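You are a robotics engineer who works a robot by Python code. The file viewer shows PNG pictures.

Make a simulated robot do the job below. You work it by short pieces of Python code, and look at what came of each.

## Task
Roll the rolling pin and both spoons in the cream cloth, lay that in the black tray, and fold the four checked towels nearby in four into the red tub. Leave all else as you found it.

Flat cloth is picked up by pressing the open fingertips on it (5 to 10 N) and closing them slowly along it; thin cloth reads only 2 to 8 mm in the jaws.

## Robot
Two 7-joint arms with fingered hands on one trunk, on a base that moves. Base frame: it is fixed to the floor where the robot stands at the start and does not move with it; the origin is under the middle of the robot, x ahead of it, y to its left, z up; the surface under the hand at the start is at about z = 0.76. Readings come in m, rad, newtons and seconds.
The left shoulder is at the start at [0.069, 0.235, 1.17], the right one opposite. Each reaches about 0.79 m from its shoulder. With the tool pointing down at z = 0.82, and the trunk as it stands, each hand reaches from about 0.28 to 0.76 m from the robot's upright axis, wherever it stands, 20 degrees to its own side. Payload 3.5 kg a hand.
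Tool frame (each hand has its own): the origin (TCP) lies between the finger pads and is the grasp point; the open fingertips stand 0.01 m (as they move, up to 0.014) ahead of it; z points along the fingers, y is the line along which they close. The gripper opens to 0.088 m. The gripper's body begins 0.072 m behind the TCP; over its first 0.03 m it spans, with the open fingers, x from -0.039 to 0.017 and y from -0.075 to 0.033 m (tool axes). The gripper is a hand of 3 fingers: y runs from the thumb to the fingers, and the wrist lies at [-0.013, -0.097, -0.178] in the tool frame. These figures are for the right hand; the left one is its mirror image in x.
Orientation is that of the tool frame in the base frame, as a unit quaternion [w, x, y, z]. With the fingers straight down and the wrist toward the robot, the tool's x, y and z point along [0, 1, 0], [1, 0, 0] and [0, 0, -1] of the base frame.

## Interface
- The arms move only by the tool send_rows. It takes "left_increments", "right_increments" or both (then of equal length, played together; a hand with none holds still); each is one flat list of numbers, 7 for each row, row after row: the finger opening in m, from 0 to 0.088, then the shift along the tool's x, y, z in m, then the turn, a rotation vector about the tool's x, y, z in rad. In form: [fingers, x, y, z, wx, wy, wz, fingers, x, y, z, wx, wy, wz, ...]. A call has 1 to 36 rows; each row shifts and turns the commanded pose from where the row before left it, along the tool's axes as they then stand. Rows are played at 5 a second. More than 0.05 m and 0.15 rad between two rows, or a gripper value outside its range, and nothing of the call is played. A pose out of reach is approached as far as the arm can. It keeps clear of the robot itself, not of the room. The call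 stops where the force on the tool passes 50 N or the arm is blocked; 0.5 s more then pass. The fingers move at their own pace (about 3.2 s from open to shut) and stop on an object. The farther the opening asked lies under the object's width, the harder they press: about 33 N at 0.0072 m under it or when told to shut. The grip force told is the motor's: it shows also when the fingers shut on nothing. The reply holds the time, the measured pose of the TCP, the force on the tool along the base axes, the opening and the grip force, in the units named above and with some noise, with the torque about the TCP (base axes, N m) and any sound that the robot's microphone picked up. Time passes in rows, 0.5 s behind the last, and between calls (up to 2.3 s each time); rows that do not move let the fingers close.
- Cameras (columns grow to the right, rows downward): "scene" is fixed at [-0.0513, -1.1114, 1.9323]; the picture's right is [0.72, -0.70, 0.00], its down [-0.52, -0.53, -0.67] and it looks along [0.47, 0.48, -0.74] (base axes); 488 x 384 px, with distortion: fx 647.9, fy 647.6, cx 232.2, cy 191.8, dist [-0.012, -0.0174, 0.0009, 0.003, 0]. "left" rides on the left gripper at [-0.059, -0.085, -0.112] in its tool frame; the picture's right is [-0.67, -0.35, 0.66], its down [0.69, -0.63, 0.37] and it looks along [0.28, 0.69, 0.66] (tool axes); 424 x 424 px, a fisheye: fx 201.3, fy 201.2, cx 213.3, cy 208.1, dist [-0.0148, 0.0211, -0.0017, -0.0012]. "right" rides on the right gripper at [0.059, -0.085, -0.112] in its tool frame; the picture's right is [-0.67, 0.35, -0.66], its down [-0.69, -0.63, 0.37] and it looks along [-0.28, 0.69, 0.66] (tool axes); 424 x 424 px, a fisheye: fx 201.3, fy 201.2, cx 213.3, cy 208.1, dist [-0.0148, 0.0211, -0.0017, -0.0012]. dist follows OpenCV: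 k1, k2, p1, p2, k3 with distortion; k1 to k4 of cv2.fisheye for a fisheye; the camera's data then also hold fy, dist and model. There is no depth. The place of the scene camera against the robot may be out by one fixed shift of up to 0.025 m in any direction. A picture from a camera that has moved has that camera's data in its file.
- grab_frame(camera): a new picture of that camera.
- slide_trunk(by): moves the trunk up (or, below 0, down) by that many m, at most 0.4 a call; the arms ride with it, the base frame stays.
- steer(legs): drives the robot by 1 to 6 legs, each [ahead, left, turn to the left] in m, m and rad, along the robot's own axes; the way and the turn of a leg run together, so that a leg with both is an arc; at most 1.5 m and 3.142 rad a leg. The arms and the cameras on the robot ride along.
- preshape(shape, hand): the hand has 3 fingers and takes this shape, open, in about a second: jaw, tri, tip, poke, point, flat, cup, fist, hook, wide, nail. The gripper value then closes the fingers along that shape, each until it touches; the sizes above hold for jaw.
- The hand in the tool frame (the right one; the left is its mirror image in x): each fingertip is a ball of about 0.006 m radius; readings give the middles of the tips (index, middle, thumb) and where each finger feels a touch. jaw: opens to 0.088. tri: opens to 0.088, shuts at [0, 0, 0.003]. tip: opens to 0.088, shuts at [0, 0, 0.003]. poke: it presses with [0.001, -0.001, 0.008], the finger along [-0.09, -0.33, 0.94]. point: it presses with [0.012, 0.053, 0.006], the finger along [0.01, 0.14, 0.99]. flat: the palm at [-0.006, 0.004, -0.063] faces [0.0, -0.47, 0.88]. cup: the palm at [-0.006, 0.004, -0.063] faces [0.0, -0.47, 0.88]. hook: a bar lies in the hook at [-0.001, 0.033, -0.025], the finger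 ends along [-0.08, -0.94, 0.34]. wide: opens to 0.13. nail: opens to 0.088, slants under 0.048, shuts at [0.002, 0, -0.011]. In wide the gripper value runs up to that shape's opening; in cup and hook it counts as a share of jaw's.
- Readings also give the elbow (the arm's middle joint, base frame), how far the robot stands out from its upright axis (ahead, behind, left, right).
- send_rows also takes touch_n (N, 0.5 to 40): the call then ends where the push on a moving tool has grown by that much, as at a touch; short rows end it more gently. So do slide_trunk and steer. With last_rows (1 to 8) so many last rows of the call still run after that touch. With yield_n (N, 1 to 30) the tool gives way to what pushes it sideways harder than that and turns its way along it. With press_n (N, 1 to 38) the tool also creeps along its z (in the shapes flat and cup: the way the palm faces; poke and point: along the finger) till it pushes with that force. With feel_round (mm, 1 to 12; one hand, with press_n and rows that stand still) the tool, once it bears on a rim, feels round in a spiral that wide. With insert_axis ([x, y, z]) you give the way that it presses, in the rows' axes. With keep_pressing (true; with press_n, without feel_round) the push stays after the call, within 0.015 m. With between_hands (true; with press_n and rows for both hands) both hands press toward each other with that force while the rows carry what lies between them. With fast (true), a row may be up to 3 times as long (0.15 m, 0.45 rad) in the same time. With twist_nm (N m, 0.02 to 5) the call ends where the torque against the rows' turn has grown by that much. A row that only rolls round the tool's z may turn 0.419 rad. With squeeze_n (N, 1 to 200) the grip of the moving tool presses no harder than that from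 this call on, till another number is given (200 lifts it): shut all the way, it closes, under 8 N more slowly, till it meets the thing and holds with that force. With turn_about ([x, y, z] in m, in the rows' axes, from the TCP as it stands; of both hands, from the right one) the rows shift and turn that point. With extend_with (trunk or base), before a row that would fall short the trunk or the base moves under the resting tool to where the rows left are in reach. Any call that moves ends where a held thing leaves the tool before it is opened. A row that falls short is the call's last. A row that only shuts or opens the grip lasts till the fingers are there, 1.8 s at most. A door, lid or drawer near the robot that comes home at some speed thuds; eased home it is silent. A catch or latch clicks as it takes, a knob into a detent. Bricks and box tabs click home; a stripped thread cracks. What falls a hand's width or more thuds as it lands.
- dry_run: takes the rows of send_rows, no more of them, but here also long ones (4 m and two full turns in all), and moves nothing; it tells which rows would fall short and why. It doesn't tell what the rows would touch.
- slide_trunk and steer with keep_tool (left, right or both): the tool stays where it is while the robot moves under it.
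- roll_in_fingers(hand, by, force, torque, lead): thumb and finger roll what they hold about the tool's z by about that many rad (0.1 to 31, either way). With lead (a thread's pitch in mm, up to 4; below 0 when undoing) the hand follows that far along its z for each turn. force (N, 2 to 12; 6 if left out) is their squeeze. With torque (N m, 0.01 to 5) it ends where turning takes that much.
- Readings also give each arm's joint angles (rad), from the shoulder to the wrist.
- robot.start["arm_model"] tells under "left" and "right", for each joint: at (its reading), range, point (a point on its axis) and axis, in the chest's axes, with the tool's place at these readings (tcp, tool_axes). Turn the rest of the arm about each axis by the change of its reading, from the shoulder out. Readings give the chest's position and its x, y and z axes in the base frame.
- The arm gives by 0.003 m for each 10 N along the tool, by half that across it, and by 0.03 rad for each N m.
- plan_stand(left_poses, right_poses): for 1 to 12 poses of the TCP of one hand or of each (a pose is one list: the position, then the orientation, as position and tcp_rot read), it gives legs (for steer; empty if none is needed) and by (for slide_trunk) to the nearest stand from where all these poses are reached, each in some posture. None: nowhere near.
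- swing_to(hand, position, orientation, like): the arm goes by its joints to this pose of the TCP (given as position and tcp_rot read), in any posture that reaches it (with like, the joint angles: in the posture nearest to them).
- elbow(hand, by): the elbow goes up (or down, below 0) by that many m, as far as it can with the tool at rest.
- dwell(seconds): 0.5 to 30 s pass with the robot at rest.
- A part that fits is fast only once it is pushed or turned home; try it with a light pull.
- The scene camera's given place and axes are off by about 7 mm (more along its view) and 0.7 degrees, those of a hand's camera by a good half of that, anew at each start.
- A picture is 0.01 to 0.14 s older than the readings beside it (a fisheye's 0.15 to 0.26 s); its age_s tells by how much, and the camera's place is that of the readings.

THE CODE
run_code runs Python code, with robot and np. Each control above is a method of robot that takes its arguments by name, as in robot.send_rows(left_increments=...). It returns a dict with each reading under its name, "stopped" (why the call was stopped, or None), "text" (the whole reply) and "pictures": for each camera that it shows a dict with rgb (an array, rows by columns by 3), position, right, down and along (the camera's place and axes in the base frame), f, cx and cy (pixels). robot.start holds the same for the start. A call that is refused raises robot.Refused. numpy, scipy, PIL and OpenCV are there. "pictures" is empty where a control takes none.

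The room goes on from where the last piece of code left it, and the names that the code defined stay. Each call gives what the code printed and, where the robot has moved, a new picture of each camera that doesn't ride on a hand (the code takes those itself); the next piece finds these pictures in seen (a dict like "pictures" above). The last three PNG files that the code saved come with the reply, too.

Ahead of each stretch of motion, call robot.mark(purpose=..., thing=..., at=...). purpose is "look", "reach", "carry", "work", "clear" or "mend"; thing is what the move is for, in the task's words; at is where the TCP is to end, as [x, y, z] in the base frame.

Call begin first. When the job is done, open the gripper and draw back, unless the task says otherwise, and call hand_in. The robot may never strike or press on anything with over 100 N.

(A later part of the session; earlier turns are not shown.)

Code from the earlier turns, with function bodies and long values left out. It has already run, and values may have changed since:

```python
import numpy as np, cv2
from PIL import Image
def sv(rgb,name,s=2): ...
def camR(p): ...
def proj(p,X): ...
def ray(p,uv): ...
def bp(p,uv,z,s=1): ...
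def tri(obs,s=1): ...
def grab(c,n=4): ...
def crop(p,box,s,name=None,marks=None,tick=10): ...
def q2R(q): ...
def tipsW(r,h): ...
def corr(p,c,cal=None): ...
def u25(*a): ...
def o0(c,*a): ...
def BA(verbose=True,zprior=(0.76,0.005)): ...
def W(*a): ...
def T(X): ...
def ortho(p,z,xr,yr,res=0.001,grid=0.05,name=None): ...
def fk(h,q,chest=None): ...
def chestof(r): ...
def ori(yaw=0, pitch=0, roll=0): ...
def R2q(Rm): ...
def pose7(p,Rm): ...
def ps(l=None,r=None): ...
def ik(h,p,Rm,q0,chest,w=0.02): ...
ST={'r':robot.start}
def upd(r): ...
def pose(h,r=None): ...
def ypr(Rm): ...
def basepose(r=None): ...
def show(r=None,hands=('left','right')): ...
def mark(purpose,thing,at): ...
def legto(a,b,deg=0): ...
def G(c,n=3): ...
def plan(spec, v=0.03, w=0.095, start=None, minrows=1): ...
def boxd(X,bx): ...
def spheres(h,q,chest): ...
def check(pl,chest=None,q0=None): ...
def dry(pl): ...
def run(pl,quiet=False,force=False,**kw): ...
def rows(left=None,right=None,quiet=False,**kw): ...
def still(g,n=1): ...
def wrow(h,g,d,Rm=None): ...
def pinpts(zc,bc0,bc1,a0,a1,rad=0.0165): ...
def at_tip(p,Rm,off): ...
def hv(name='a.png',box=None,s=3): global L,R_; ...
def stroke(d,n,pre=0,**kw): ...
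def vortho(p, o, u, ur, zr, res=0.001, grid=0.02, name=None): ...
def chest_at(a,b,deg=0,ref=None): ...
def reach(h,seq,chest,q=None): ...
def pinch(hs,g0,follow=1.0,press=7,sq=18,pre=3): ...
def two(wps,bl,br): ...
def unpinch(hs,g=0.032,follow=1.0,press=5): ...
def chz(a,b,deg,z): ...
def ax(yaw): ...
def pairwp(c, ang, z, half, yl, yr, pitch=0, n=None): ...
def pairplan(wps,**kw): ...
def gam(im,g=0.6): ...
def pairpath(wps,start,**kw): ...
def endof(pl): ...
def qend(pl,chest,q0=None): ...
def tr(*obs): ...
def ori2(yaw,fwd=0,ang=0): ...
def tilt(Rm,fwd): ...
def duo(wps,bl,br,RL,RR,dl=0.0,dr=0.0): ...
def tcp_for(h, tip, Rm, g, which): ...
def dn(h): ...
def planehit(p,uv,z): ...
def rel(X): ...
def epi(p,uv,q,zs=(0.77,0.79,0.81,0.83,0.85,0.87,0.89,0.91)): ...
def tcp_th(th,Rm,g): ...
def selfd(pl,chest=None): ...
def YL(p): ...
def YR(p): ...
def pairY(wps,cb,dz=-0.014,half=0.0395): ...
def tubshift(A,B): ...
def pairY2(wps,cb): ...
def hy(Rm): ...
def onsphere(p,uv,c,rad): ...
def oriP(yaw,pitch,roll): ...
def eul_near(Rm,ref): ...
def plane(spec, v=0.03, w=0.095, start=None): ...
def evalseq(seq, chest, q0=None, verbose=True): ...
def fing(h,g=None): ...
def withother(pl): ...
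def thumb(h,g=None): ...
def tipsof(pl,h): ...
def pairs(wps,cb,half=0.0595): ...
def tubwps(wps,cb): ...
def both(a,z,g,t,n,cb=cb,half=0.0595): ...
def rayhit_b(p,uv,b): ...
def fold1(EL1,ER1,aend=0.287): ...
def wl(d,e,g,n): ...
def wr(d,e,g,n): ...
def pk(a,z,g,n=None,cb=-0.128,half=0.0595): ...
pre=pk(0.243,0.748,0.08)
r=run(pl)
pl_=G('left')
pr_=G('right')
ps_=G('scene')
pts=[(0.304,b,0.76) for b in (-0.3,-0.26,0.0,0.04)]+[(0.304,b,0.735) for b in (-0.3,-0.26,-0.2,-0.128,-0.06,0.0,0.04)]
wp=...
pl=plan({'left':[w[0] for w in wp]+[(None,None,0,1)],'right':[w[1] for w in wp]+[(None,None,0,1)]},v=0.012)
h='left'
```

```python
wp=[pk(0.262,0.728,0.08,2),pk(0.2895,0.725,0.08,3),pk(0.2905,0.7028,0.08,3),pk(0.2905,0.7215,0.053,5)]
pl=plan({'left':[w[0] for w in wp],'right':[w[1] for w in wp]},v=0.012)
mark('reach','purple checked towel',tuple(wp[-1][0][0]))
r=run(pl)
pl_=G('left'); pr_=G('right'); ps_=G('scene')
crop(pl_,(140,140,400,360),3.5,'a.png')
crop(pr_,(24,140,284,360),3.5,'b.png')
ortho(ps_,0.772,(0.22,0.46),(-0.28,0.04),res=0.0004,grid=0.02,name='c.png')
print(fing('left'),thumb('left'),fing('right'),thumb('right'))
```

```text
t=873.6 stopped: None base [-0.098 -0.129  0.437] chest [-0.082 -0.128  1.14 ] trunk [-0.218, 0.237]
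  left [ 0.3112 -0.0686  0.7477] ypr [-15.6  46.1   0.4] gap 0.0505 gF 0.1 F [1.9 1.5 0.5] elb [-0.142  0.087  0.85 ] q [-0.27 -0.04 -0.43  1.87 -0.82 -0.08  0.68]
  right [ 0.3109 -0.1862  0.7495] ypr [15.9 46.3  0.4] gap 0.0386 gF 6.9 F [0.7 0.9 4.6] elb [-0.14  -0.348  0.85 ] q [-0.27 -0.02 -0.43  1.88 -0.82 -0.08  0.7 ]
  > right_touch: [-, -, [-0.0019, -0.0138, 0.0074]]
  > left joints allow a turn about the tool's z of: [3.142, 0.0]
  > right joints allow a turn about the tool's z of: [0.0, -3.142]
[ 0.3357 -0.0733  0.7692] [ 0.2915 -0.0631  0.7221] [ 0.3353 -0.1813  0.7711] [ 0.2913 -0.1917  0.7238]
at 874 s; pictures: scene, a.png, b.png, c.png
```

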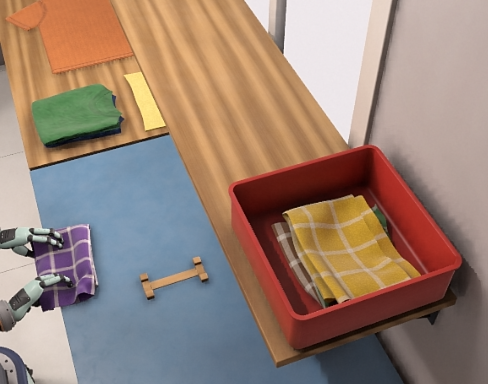

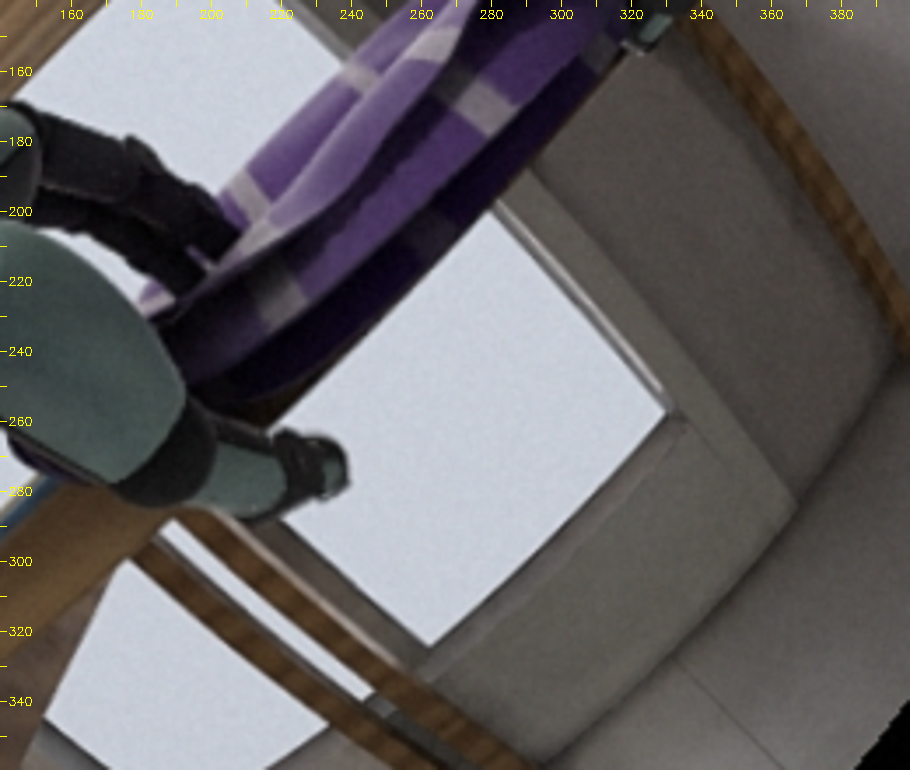

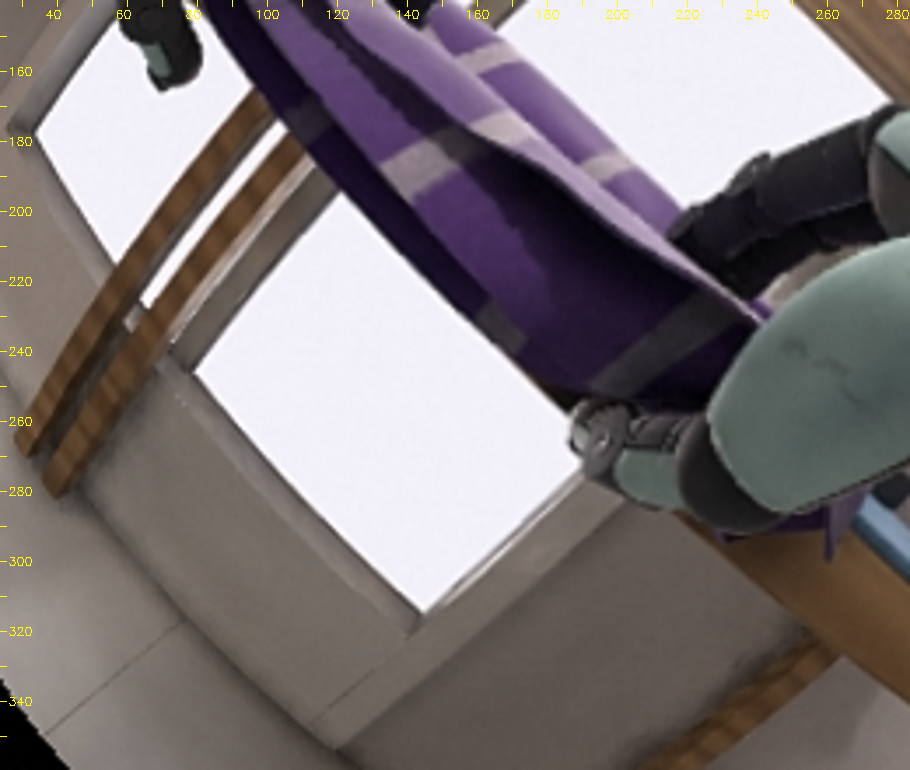

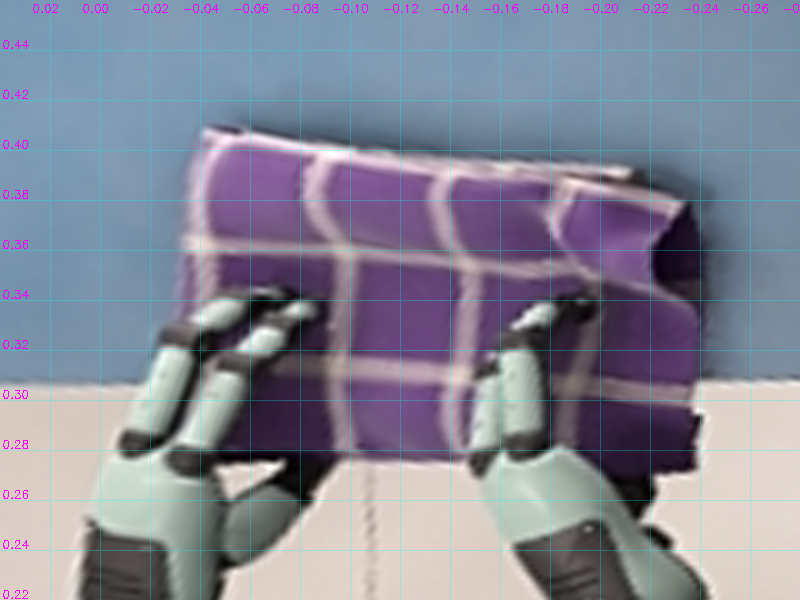

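```python
for h in ('left','right'):
    p,Rm=pose(h); print(h,ST['r'][h+'_fingertips']); print(np.round([p+Rm@np.array(t) for t in ST['r'][h+'_fingertips']],4))
print(ST['r']['text'])
crop(pr_,(150,190,290,310),6.5,'b.png')
```

```text
left [[-0.005, 0.0329, 0.0038], [0.0093, 0.0339, 0.0029], [-0.0001, -0.0291, 0.003]]
[[ 0.3345 -0.0803  0.7687]
 [ 0.3384 -0.0665  0.7702]
 [ 0.2939 -0.0638  0.7247]]
right [[0.005, 0.0298, 0.0038], [-0.0086, 0.0301, 0.0033], [0.0011, -0.0139, 0.0005]]
[[ 0.332  -0.175   0.7684]
 [ 0.3356 -0.1881  0.7689]
 [ 0.3017 -0.1876  0.7391]]
clock: 873.6
left_position: [0.2561, -0.1897, 0.7477]
left_tcp_rot: [0.353, 0.832, 0.392, 0.169]
left_ft_force: [2.3, 0.6, 0.5]
left_ft_torque: [-0.27, -0.21, -0.07]
left_finger_gap: 0.0505
left_grip_force: 0.1
left_shape: jaw
left_fingertips: [[-0.005, 0.0329, 0.0038], [0.0093, 0.0339, 0.0029], [-0.0001, -0.0291, 0.003]]
left_joint angles: [-0.272, -0.042, -0.426, 1.871, -0.822, -0.075, 0.681]
left_elbow: [-0.094, 0.137, 0.85]
right_position: [0.2078, -0.2969, 0.7495]
right_tcp_rot: [0.295, 0.694, 0.603, 0.26]
right_ft_force: [1.0, 0.5, 4.6]
right_ft_torque: [-0.3, -0.52, -0.19]
right_finger_gap: 0.0386
right_grip_force: 6.9
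right_shape: jaw
right_fingertips: [[0.005, 0.0298, 0.0038], [-0.0086, 0.0301, 0.0033], [0.0011, -0.0139, 0.0005]]
right_touch: [-, -, [-0.0019, -0.0138, 0.0074]]
right_joint angles: [-0.272, -0.023, -0.428, 1.881, -0.819, -0.079, 0.7]
right_elbow: [-0.27, -0.261, 0.85]
left joints allow a turn about the tool's z of: [3.142, 0.0]
right joints allow a turn about the tool's z of: [0.0, -3.142]
trunk travel left (down, up): [-0.218, 0.237]
robot x, y, heading: [-0.142, -0.0778, -0.413]
stands out: [0.44, 0.26, 0.3, 0.3]
chest position: [-0.1267, -0.0835, 1.1401]
chest axes: [[0.9045, -0.3995, -0.149], [0.404, 0.9148, 0.0001], [0.1363, -0.0603, 0.9888]]
at 874 s; pictures: b.png
```

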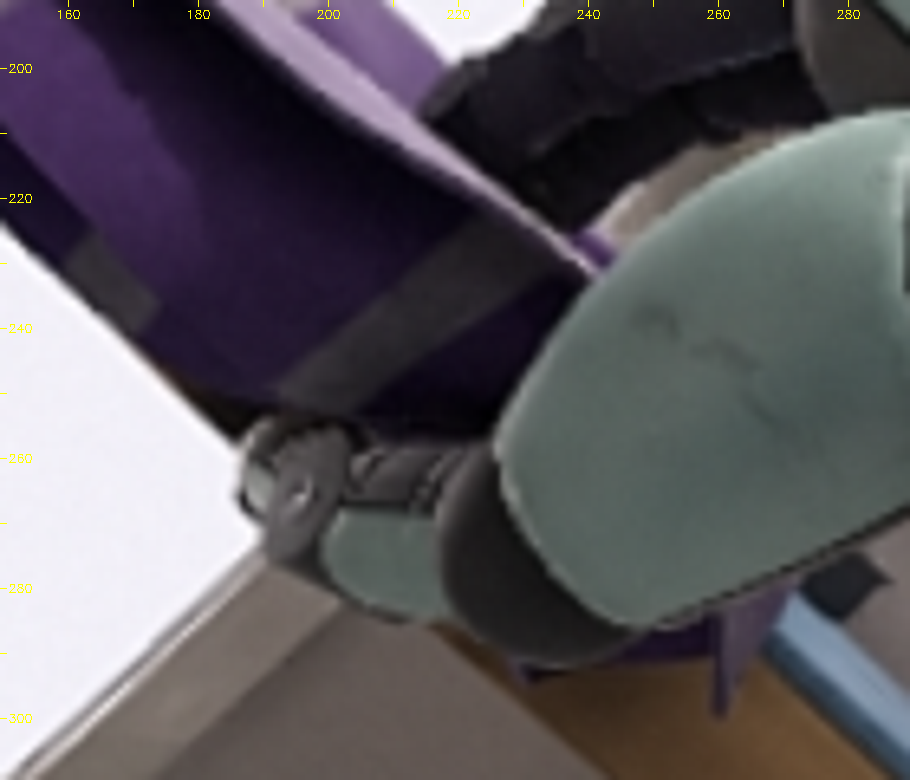

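```python
wp=[pk(0.2925,0.741,0.040,3),pk(0.294,0.762,0.018,4)]
pl=plan({'left':[w[0] for w in wp],'right':[w[1] for w in wp]},v=0.012)
mark('reach','purple checked towel',tuple(pk(0.298,0.772,0)[0][0]))
r=run(pl,squeeze_n=9)
for h in ('left','right'):
    p,Rm=pose(h); print(np.round([p+Rm@np.array(t) for t in ST['r'][h+'_fingertips']],4))
pl_=G('left'); pr_=G('right'); ps_=G('scene')
crop(pl_,(140,140,340,320),4.5,'a.png')
crop(pr_,(84,140,284,320),4.5,'b.png')
```

```text
t=875.6 stopped: None base [-0.098 -0.129  0.437] chest [-0.081 -0.128  1.14 ] trunk [-0.218, 0.237]
  left [ 0.3026 -0.0677  0.7746] ypr [-16.1  46.1   0.2] gap 0.0219 gF 3.7 F [ 0.5  1.  -0.4] elb [-0.146  0.111  0.85 ] q [-0.27  0.04 -0.5   1.99 -0.74 -0.21  0.71]
  right [ 0.3022 -0.1881  0.7724] ypr [15.9 45.8 -0.3] gap 0.0224 gF 6.4 F [-0.9 -0.1 -2.8] elb [-0.144 -0.371  0.85 ] q [-0.27  0.06 -0.51  1.99 -0.83 -0.23  0.82]
  > left joints allow a turn about the tool's z of: [2.967, 0.0]
  > right joints allow a turn about the tool's z of: [0.0, -2.967]
[[ 0.3141 -0.0763  0.7843]
 [ 0.3189 -0.063   0.7854]
 [ 0.2954 -0.0654  0.7639]]
[[ 0.3138 -0.1794  0.7822]
 [ 0.3184 -0.1925  0.7822]
 [ 0.2935 -0.1908  0.7607]]
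at 876 s; pictures: scene, a.png, b.png
```

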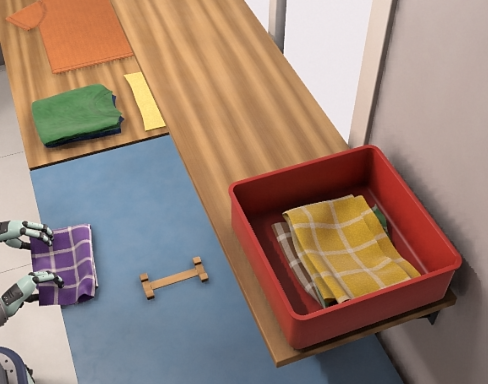

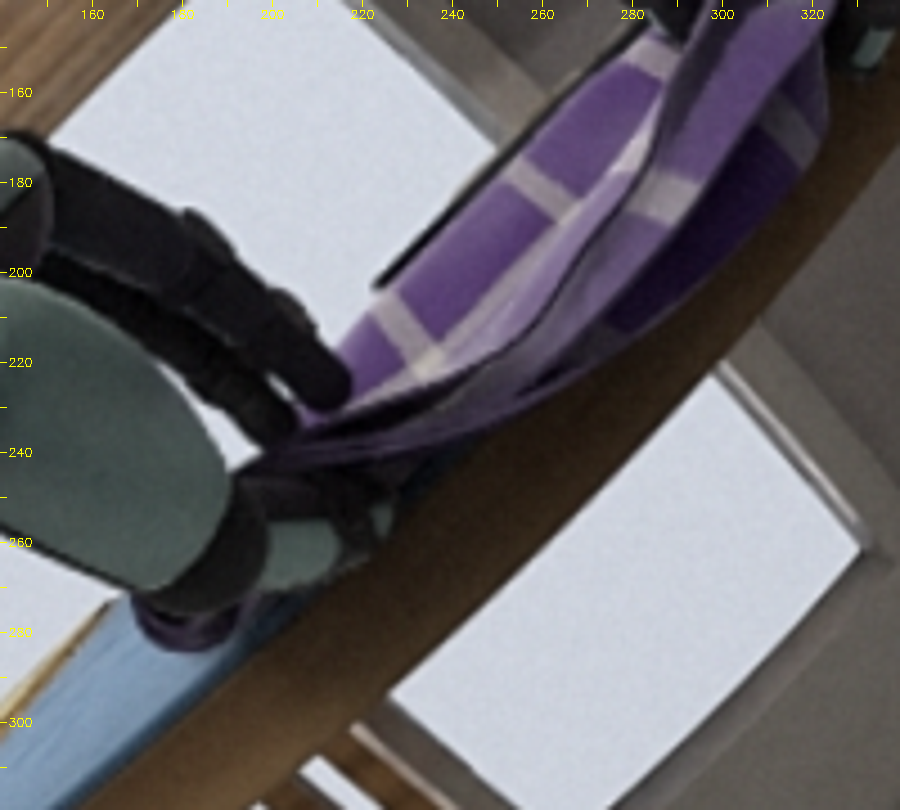

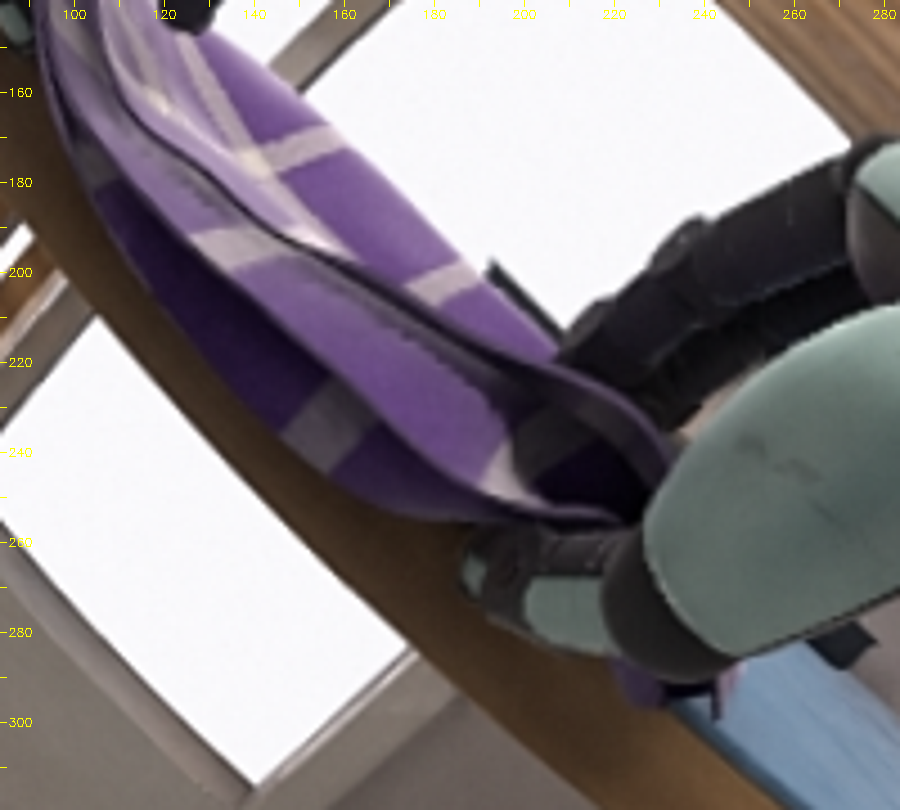

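```python
wp=[pk(0.2975,0.770,0.009,2),pk(0.2995,0.772,0.0,2)]
pl=plan({'left':[w[0] for w in wp]+[(None,None,0,2)],'right':[w[1] for w in wp]+[(None,None,0,2)]},v=0.012)
r=run(pl,squeeze_n=20)
for h in ('left','right'):
    p,Rm=pose(h); print(np.round([p+Rm@np.array(t) for t in ST['r'][h+'_fingertips']],4))
pl_=G('left'); pr_=G('right'); ps_=G('scene')
im=crop(pl_,(140,140,340,320),4.5,None); Image.fromarray(np.clip((im/255.)**0.65*255,0,255).astype(np.uint8)).save('a.png')
im=crop(pr_,(84,140,284,320),4.5,None); Image.fromarray(np.clip((im/255.)**0.65*255,0,255).astype(np.uint8)).save('b.png')
ortho(ps_,0.772,(0.22,0.46),(-0.28,0.04),res=0.0004,grid=0.02,name='c.png')
```

```text
t=879.4 stopped: None base [-0.098 -0.129  0.437] chest [-0.081 -0.128  1.14 ] trunk [-0.218, 0.237]
  left [ 0.3013 -0.0682  0.779 ] ypr [-16.1  46.   -0.2] gap 0.0038 gF 20.0 F [ 1.6  1.6 -0.5] elb [-0.145  0.116  0.85 ] q [-0.27  0.06 -0.51  2.01 -0.71 -0.24  0.71]
  right [ 0.3014 -0.1877  0.7791] ypr [16.4 45.8 -0.4] gap 0.0057 gF 20.3 F [-1.   0.4 -0.4] elb [-0.141 -0.38   0.85 ] q [-0.26  0.09 -0.52  2.02 -0.79 -0.27  0.82]
  > left_mean force: [2.01, 0.65, -0.58]
  > right_mean force: [-0.63, 1.04, -0.48]
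  > left joints allow a turn about the tool's z of: [2.967, 0.0]
  > right joints allow a turn about the tool's z of: [0.0, -2.967]
[[ 0.3056 -0.0742  0.7808]
 [ 0.31   -0.0605  0.7824]
 [ 0.2977 -0.0688  0.7736]]
[[ 0.308  -0.1807  0.7841]
 [ 0.3103 -0.1947  0.7833]
 [ 0.2977 -0.1865  0.7747]]
at 879 s; pictures: scene, a.png, b.png, c.png
```

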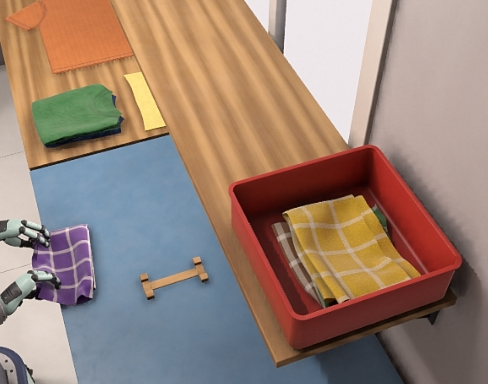

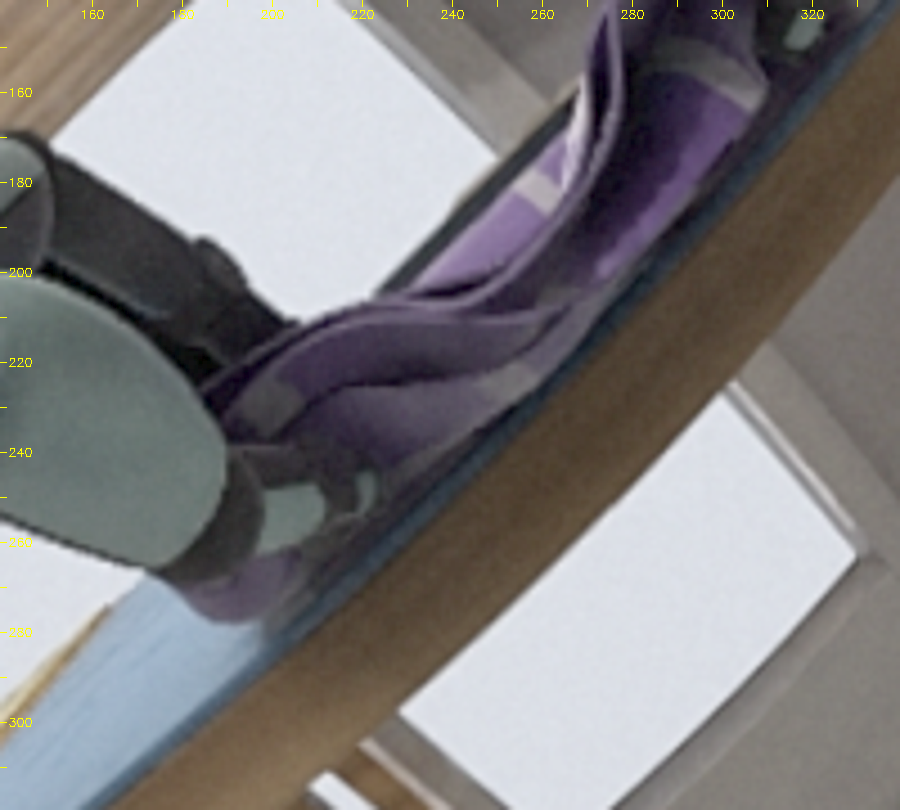

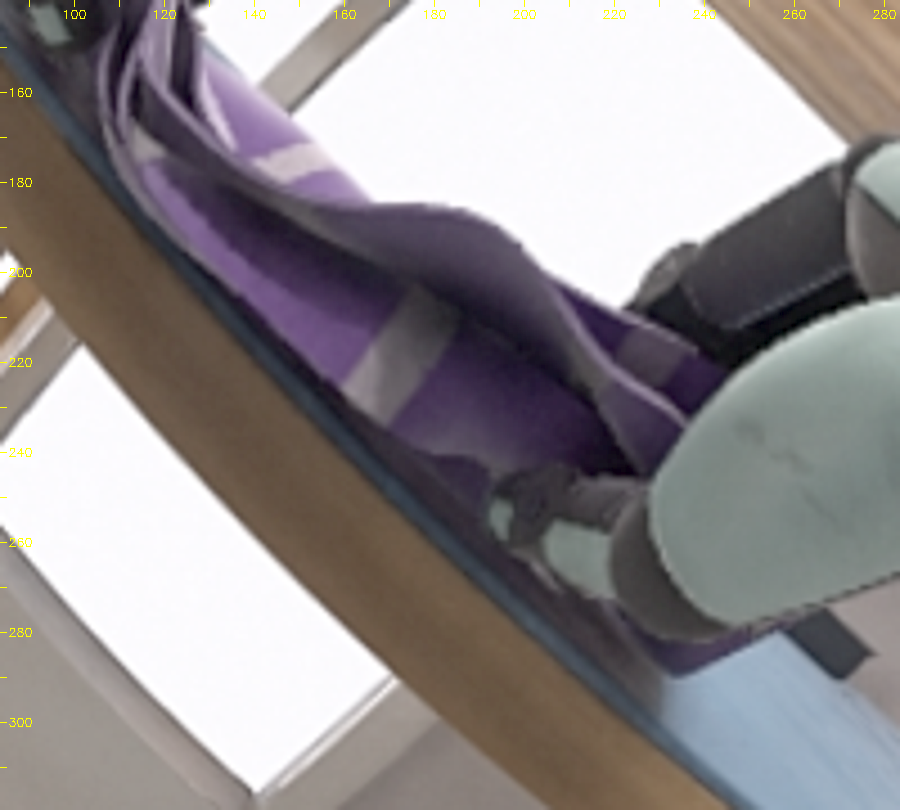

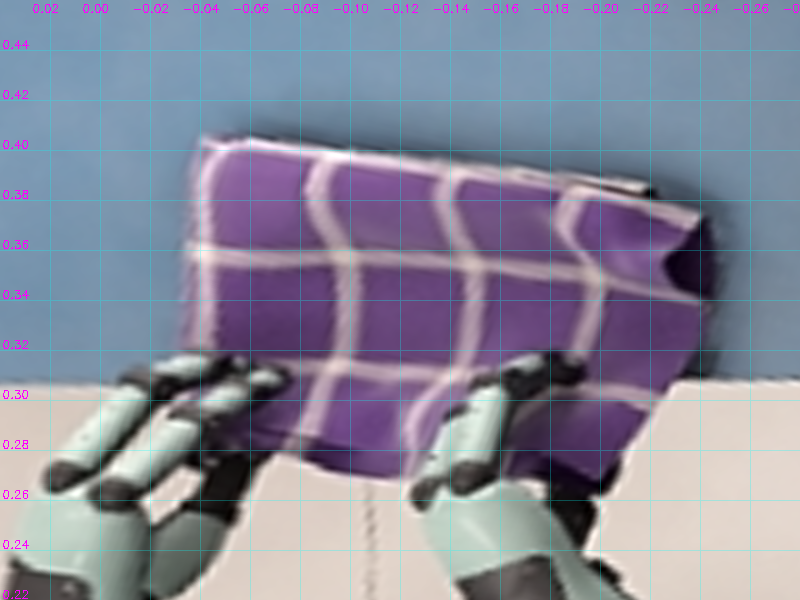

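```python
pl=tubwps([(0.315,0.825,39),(0.355,0.89,24),(0.40,0.96,14)],-0.128)
print(dry(pl)); selfd(pl)
mark('carry','purple checked towel',(0.78,-0.46,1.185))
r=run(pl)
pl_=G('left'); pr_=G('right'); ps_=G('scene')
crop(pl_,(120,120,400,400),3.2,'a.png')
crop(pr_,(24,120,304,400),3.2,'b.png')
crop(ps_,(20,130,180,300),5,'c.png')
```

```text
every row is in reach
[(0.008, 'cam', 'cam', 4), (0.008, 'cam', 'cam', 6), (0.008, 'cam', 'cam', 10)] (0.008, 'cam', 'cam', 10)
t=881.9 stopped: None base [-0.098 -0.129  0.437] chest [-0.079 -0.128  1.14 ] trunk [-0.218, 0.237]
  left [ 0.4001 -0.0691  0.9596] ypr [-16.8  13.5   4.1] gap 0.0014 gF 20.2 F [-2.6 -0.6 -1.2] elb [0.123 0.063 0.882] q [ 0.65 -0.07 -0.27  2.15  0.64 -2.17  0.86]
  right [ 0.4011 -0.1889  0.9597] ypr [16.6 13.4 -3.7] gap 0.0022 gF 20.5 F [-1.6  0.8 -1.7] elb [ 0.13  -0.329  0.882] q [ 0.65 -0.03 -0.27  2.16  0.68 -2.19  0.91]
  > left joints allow a turn about the tool's z of: [4.363, -0.349]
  > right joints allow a turn about the tool's z of: [0.524, -4.363]
at 882 s; pictures: scene, a.png, b.png, c.png
```

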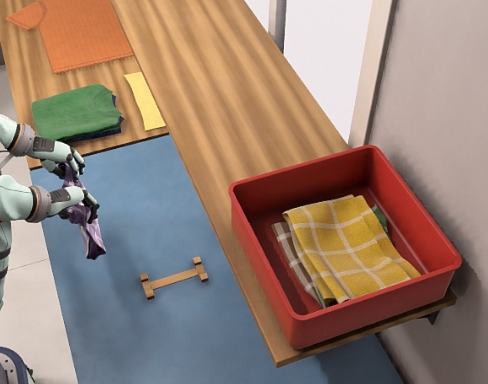

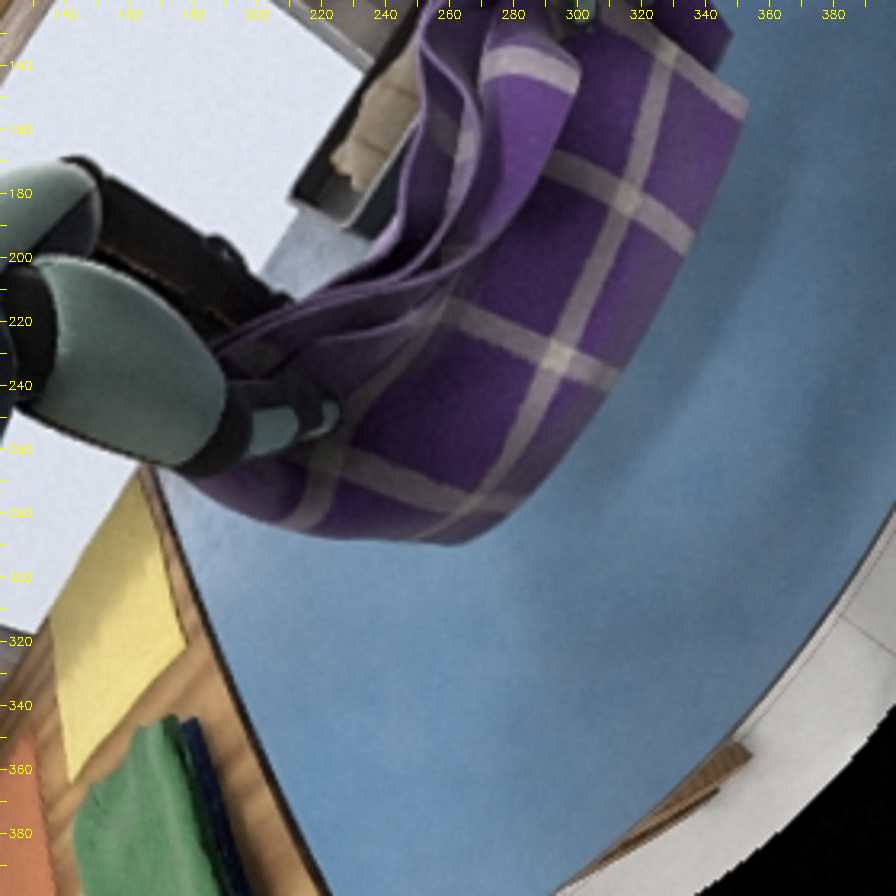

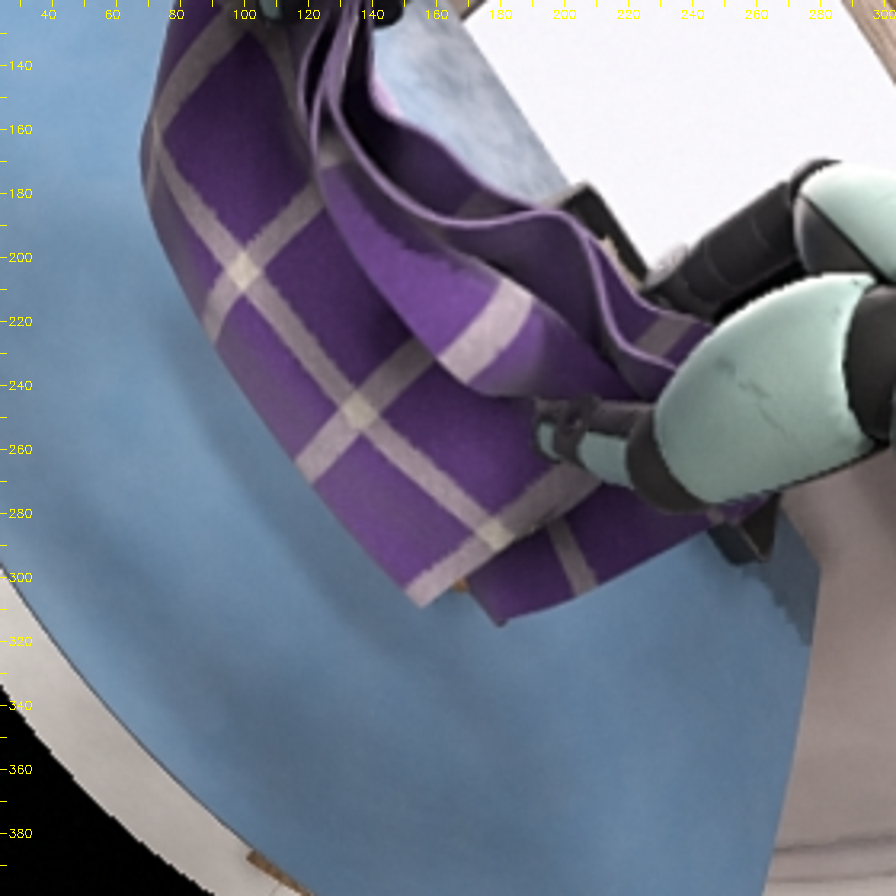

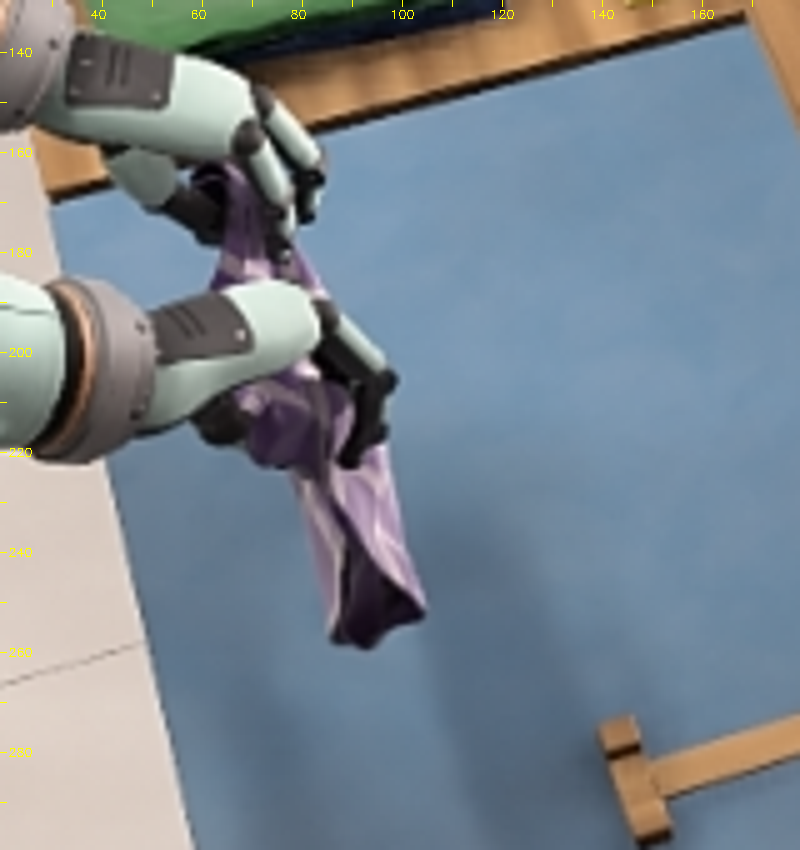

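```python
pl=tubwps([(0.44,1.04,9),(0.455,1.112,6)],-0.128)
print(dry(pl)); check(pl)
r=run(pl,quiet=True)
r=upd(robot.slide_trunk(by=0.232)); show(r)
```

```text
every row is in reach
left rows 8 ikerr 0.0000 q [ 1.31 -0.31  0.29  1.77  0.83 -2.73  0.96] {}
right rows 8 ikerr 0.0000 q [ 1.3  -0.28  0.29  1.79  0.89 -2.78  1.  ] {}
t=888.4 stopped: None base [-0.098 -0.129  0.437] chest [-0.123 -0.128  1.377] trunk [-0.45, 0.005]
  left [ 0.4533 -0.0674  1.3429] ypr [-16.1   5.9   1.7] gap 0.0014 gF 19.3 F [-0.5 -0.3  0. ] elb [0.223 0.172 1.344] q [ 1.27  0.5  -0.55  1.61  1.46 -2.08  1.35]
  right [ 0.4534 -0.1884  1.3433] ypr [16.   6.  -1.6] gap 0.0019 gF 19.8 F [ 0.5  3.4 -0.4] elb [ 0.225 -0.441  1.36 ] q [ 1.31  0.58 -0.63  1.62  1.49 -2.    1.37]
at 888 s; pictures: scene
```

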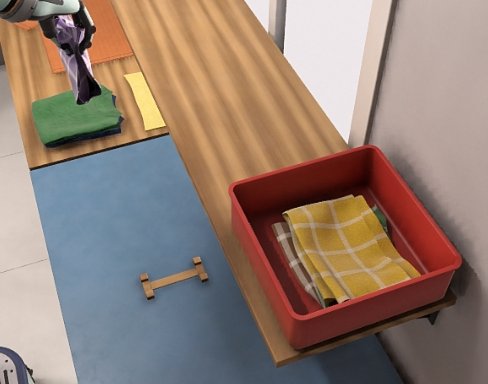

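```python
r=upd(robot.steer(legs=[legto(0.083,-0.522,0)])); show(r)
pl_=G('left'); pr_=G('right'); ps_=G('scene')
crop(pl_,(100,100,424,424),2.8,'a.png')
crop(pr_,(0,100,324,424),2.8,'b.png')
crop(ps_,(200,100,488,384),3.2,'c.png')
```

```text
t=891.9 stopped: None base [ 0.082 -0.528 -0.365] chest [ 0.056 -0.533  1.376] trunk [-0.45, 0.005]
  left [ 0.6324 -0.4772  1.3432] ypr [-16.1   5.7   1.7] gap 0.0014 gF 20.7 F [-0.8 -1.4  1.8] elb [ 0.404 -0.234  1.345] q [ 1.28  0.5  -0.55  1.61  1.46 -2.09  1.36]
  right [ 0.6313 -0.5983  1.3431] ypr [15.6  6.  -1.4] gap 0.0019 gF 20.0 F [ 1.6  4.9 -1.2] elb [ 0.399 -0.847  1.36 ] q [ 1.31  0.58 -0.63  1.62  1.49 -2.    1.37]
at 892 s; pictures: scene, a.png, b.png, c.png
```

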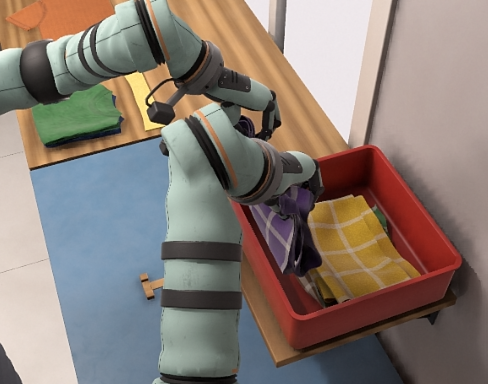

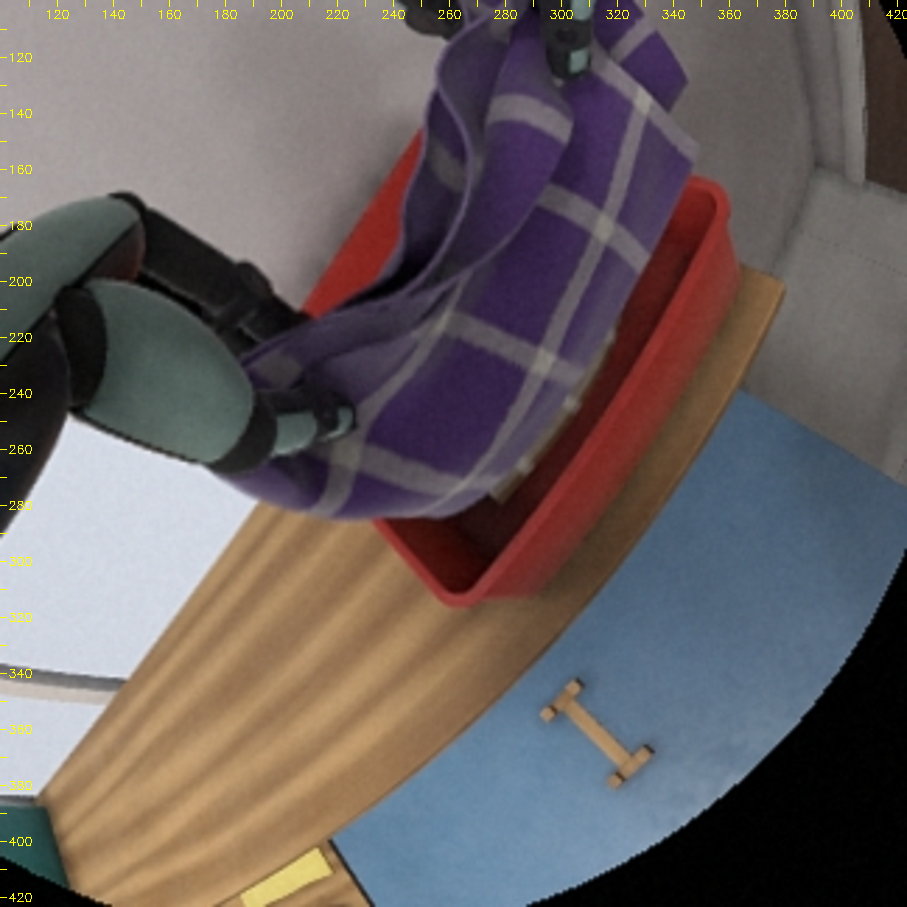

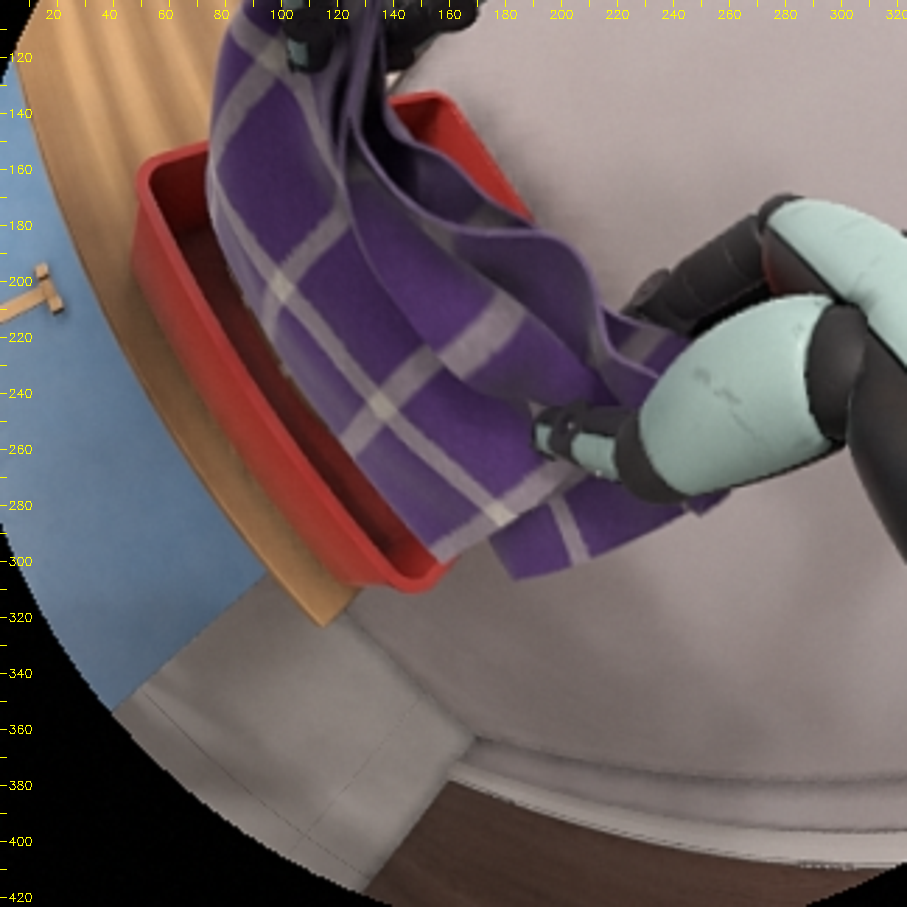

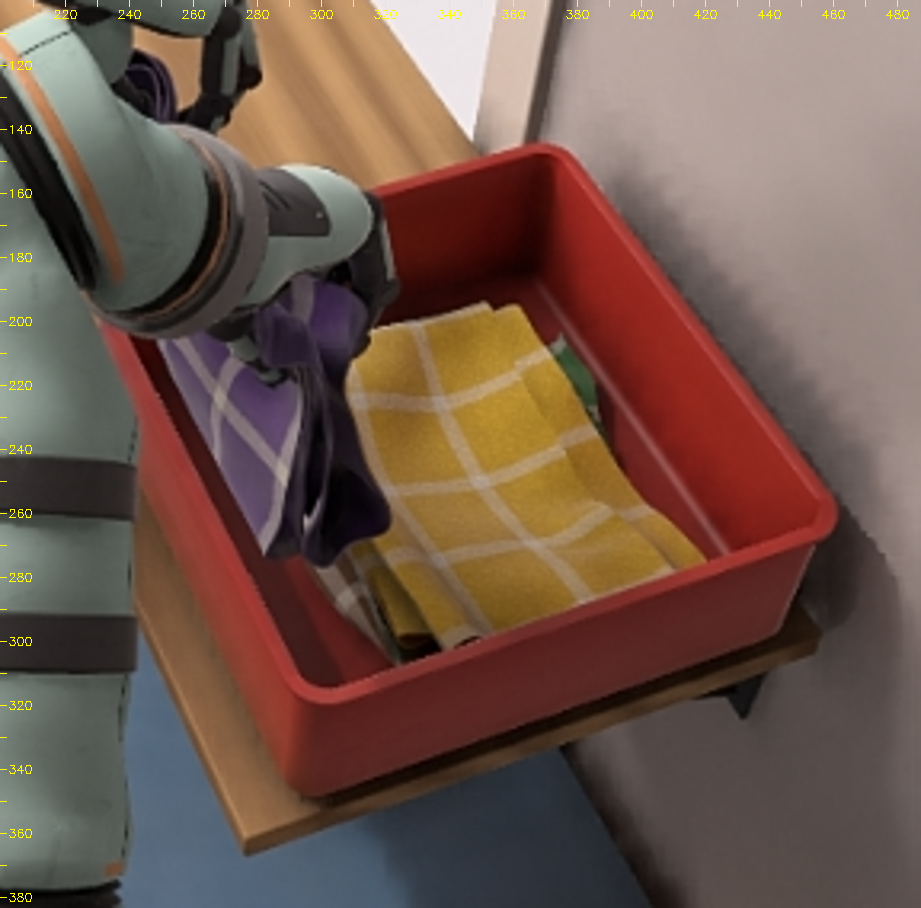

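```python
for nm,a,b in [('low R inner',(348,154),(156,301)),('low R outer',(345,128),(183,307)),('low L',(255,283),(76,182)),('rim near L',(262,314),(52,159)),('rim near R',(357,166),(147,309)),('s4xband',(329,135),(178,284)),('s4x1',(315,181),(136,245)),('s4x2',(293,229),(100,202)),('brown corner',(278,279),(86,205))]:
    print(nm,end=' '); tr((pl_,a),(pr_,b))
print(tr((pr_,(156,301)),(ps_,(284,274))))
for uv in [(283,212),(362,195),(421,276),(340,303),(325,300),(352,194)]:
    print(uv,[planehit(ps_,uv,z).tolist() for z in (1.14,1.16)])
print('left extent', [planehit(pl_,(178,268),z).tolist() for z in (1.32,1.34)], 'right extent',[planehit(pr_,(252,283),z).tolist() for z in (1.32,1.34)])
```

```text
low R inner [ 0.6129 -0.6222  1.2674] [array([1.4, 0.4]), array([ 1. , -1.3])]
low R outer [ 0.6175 -0.6375  1.2907] [array([0.4, 0.2]), array([ 0.3, -0.3])]
low L [ 0.6499 -0.4458  1.2079] [array([ 9.9, -0.5]), array([ 3.3, -9.5])]
rim near L [ 0.6218 -0.4124  1.2072] [array([0.1, 0.3]), array([ 0.3, -0. ])]
rim near R [ 0.6164 -0.6348  1.2259] [array([1.2, 0.4]), array([ 0.8, -1. ])]
s4xband [ 0.6202 -0.6136  1.3054] [array([0.7, 0.3]), array([ 0.5, -0.6])]
s4x1 [ 0.6148 -0.5673  1.2974] [array([0.4, 0.2]), array([ 0.4, -0.3])]
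s4x2 [ 0.61   -0.5209  1.2937] [array([0.4, 0.3]), array([ 0.4, -0.3])]
brown corner [ 0.7587 -0.4108  0.9548] [array([2.5, 0.7]), array([ 1.6, -2.2])]
[ 0.6142 -0.6253  1.2586] [array([-0.7,  0.7]), array([ 0.7, -0.4])]
[ 0.6142 -0.6253  1.2586]
(283, 212) [[0.697, -0.444, 1.14], [0.689, -0.459, 1.16]]
(362, 195) [[0.83, -0.455, 1.14], [0.819, -0.47, 1.16]]
(421, 276) [[0.836, -0.624, 1.14], [0.825, -0.635, 1.16]]
(340, 303) [[0.706, -0.625, 1.14], [0.698, -0.635, 1.16]]
(325, 300) [[0.688, -0.613, 1.14], [0.681, -0.624, 1.16]]
(352, 194) [[0.816, -0.447, 1.14], [0.805, -0.462, 1.16]]
left extent [[0.68, -0.417, 1.32], [0.654, -0.432, 1.34]] right extent [[0.683, -0.673, 1.32], [0.658, -0.655, 1.34]]
at 892 s; pictures: none, as the robot has not moved
```

```python
cb=-0.523
pl=tubwps([(0.672,1.328,6),(0.686,1.28,1),(0.695,1.243,1),(0.735,1.226,8)],cb)
print(dry(pl)); check(pl)
mark('carry','purple checked towel',(0.79,cb+0.0595,1.183))
r=run(pl)
pl_=G('left'); pr_=G('right'); ps_=G('scene')
crop(pl_,(100,60,424,384),2.8,'a.png')
crop(pr_,(0,60,324,384),2.8,'b.png')
crop(ps_,(220,120,488,384),3.4,'c.png')
```

```text
every row is in reach
left rows 9 ikerr 0.0000 q [ 1.2   0.4  -0.64  1.14  1.05 -1.45  0.86] {}
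right rows 9 ikerr 0.0000 q [ 1.26  0.39 -0.74  1.1   1.09 -1.4   0.9 ] {}
t=895.1 stopped: None base [ 0.082 -0.528 -0.365] chest [ 0.055 -0.53   1.376] trunk [-0.45, 0.005]
  left [ 0.7357 -0.4615  1.2267] ypr [-16.3   7.7   2.2] gap 0.0014 gF 19.7 F [0.8 0.7 1.7] elb [ 0.398 -0.259  1.304] q [ 1.19  0.39 -0.6   1.15  1.04 -1.48  0.85]
  right [ 0.7347 -0.5802  1.2262] ypr [16.1  7.7 -2.5] gap 0.0019 gF 20.0 F [0.4 3.2 0.4] elb [ 0.401 -0.794  1.319] q [ 1.25  0.38 -0.71  1.11  1.06 -1.43  0.91]
  > left joints allow a turn about the tool's z of: [0.873, -1.222]
  > right joints allow a turn about the tool's z of: [1.047, -0.873]
at 895 s; pictures: scene, a.png, b.png, c.png
```

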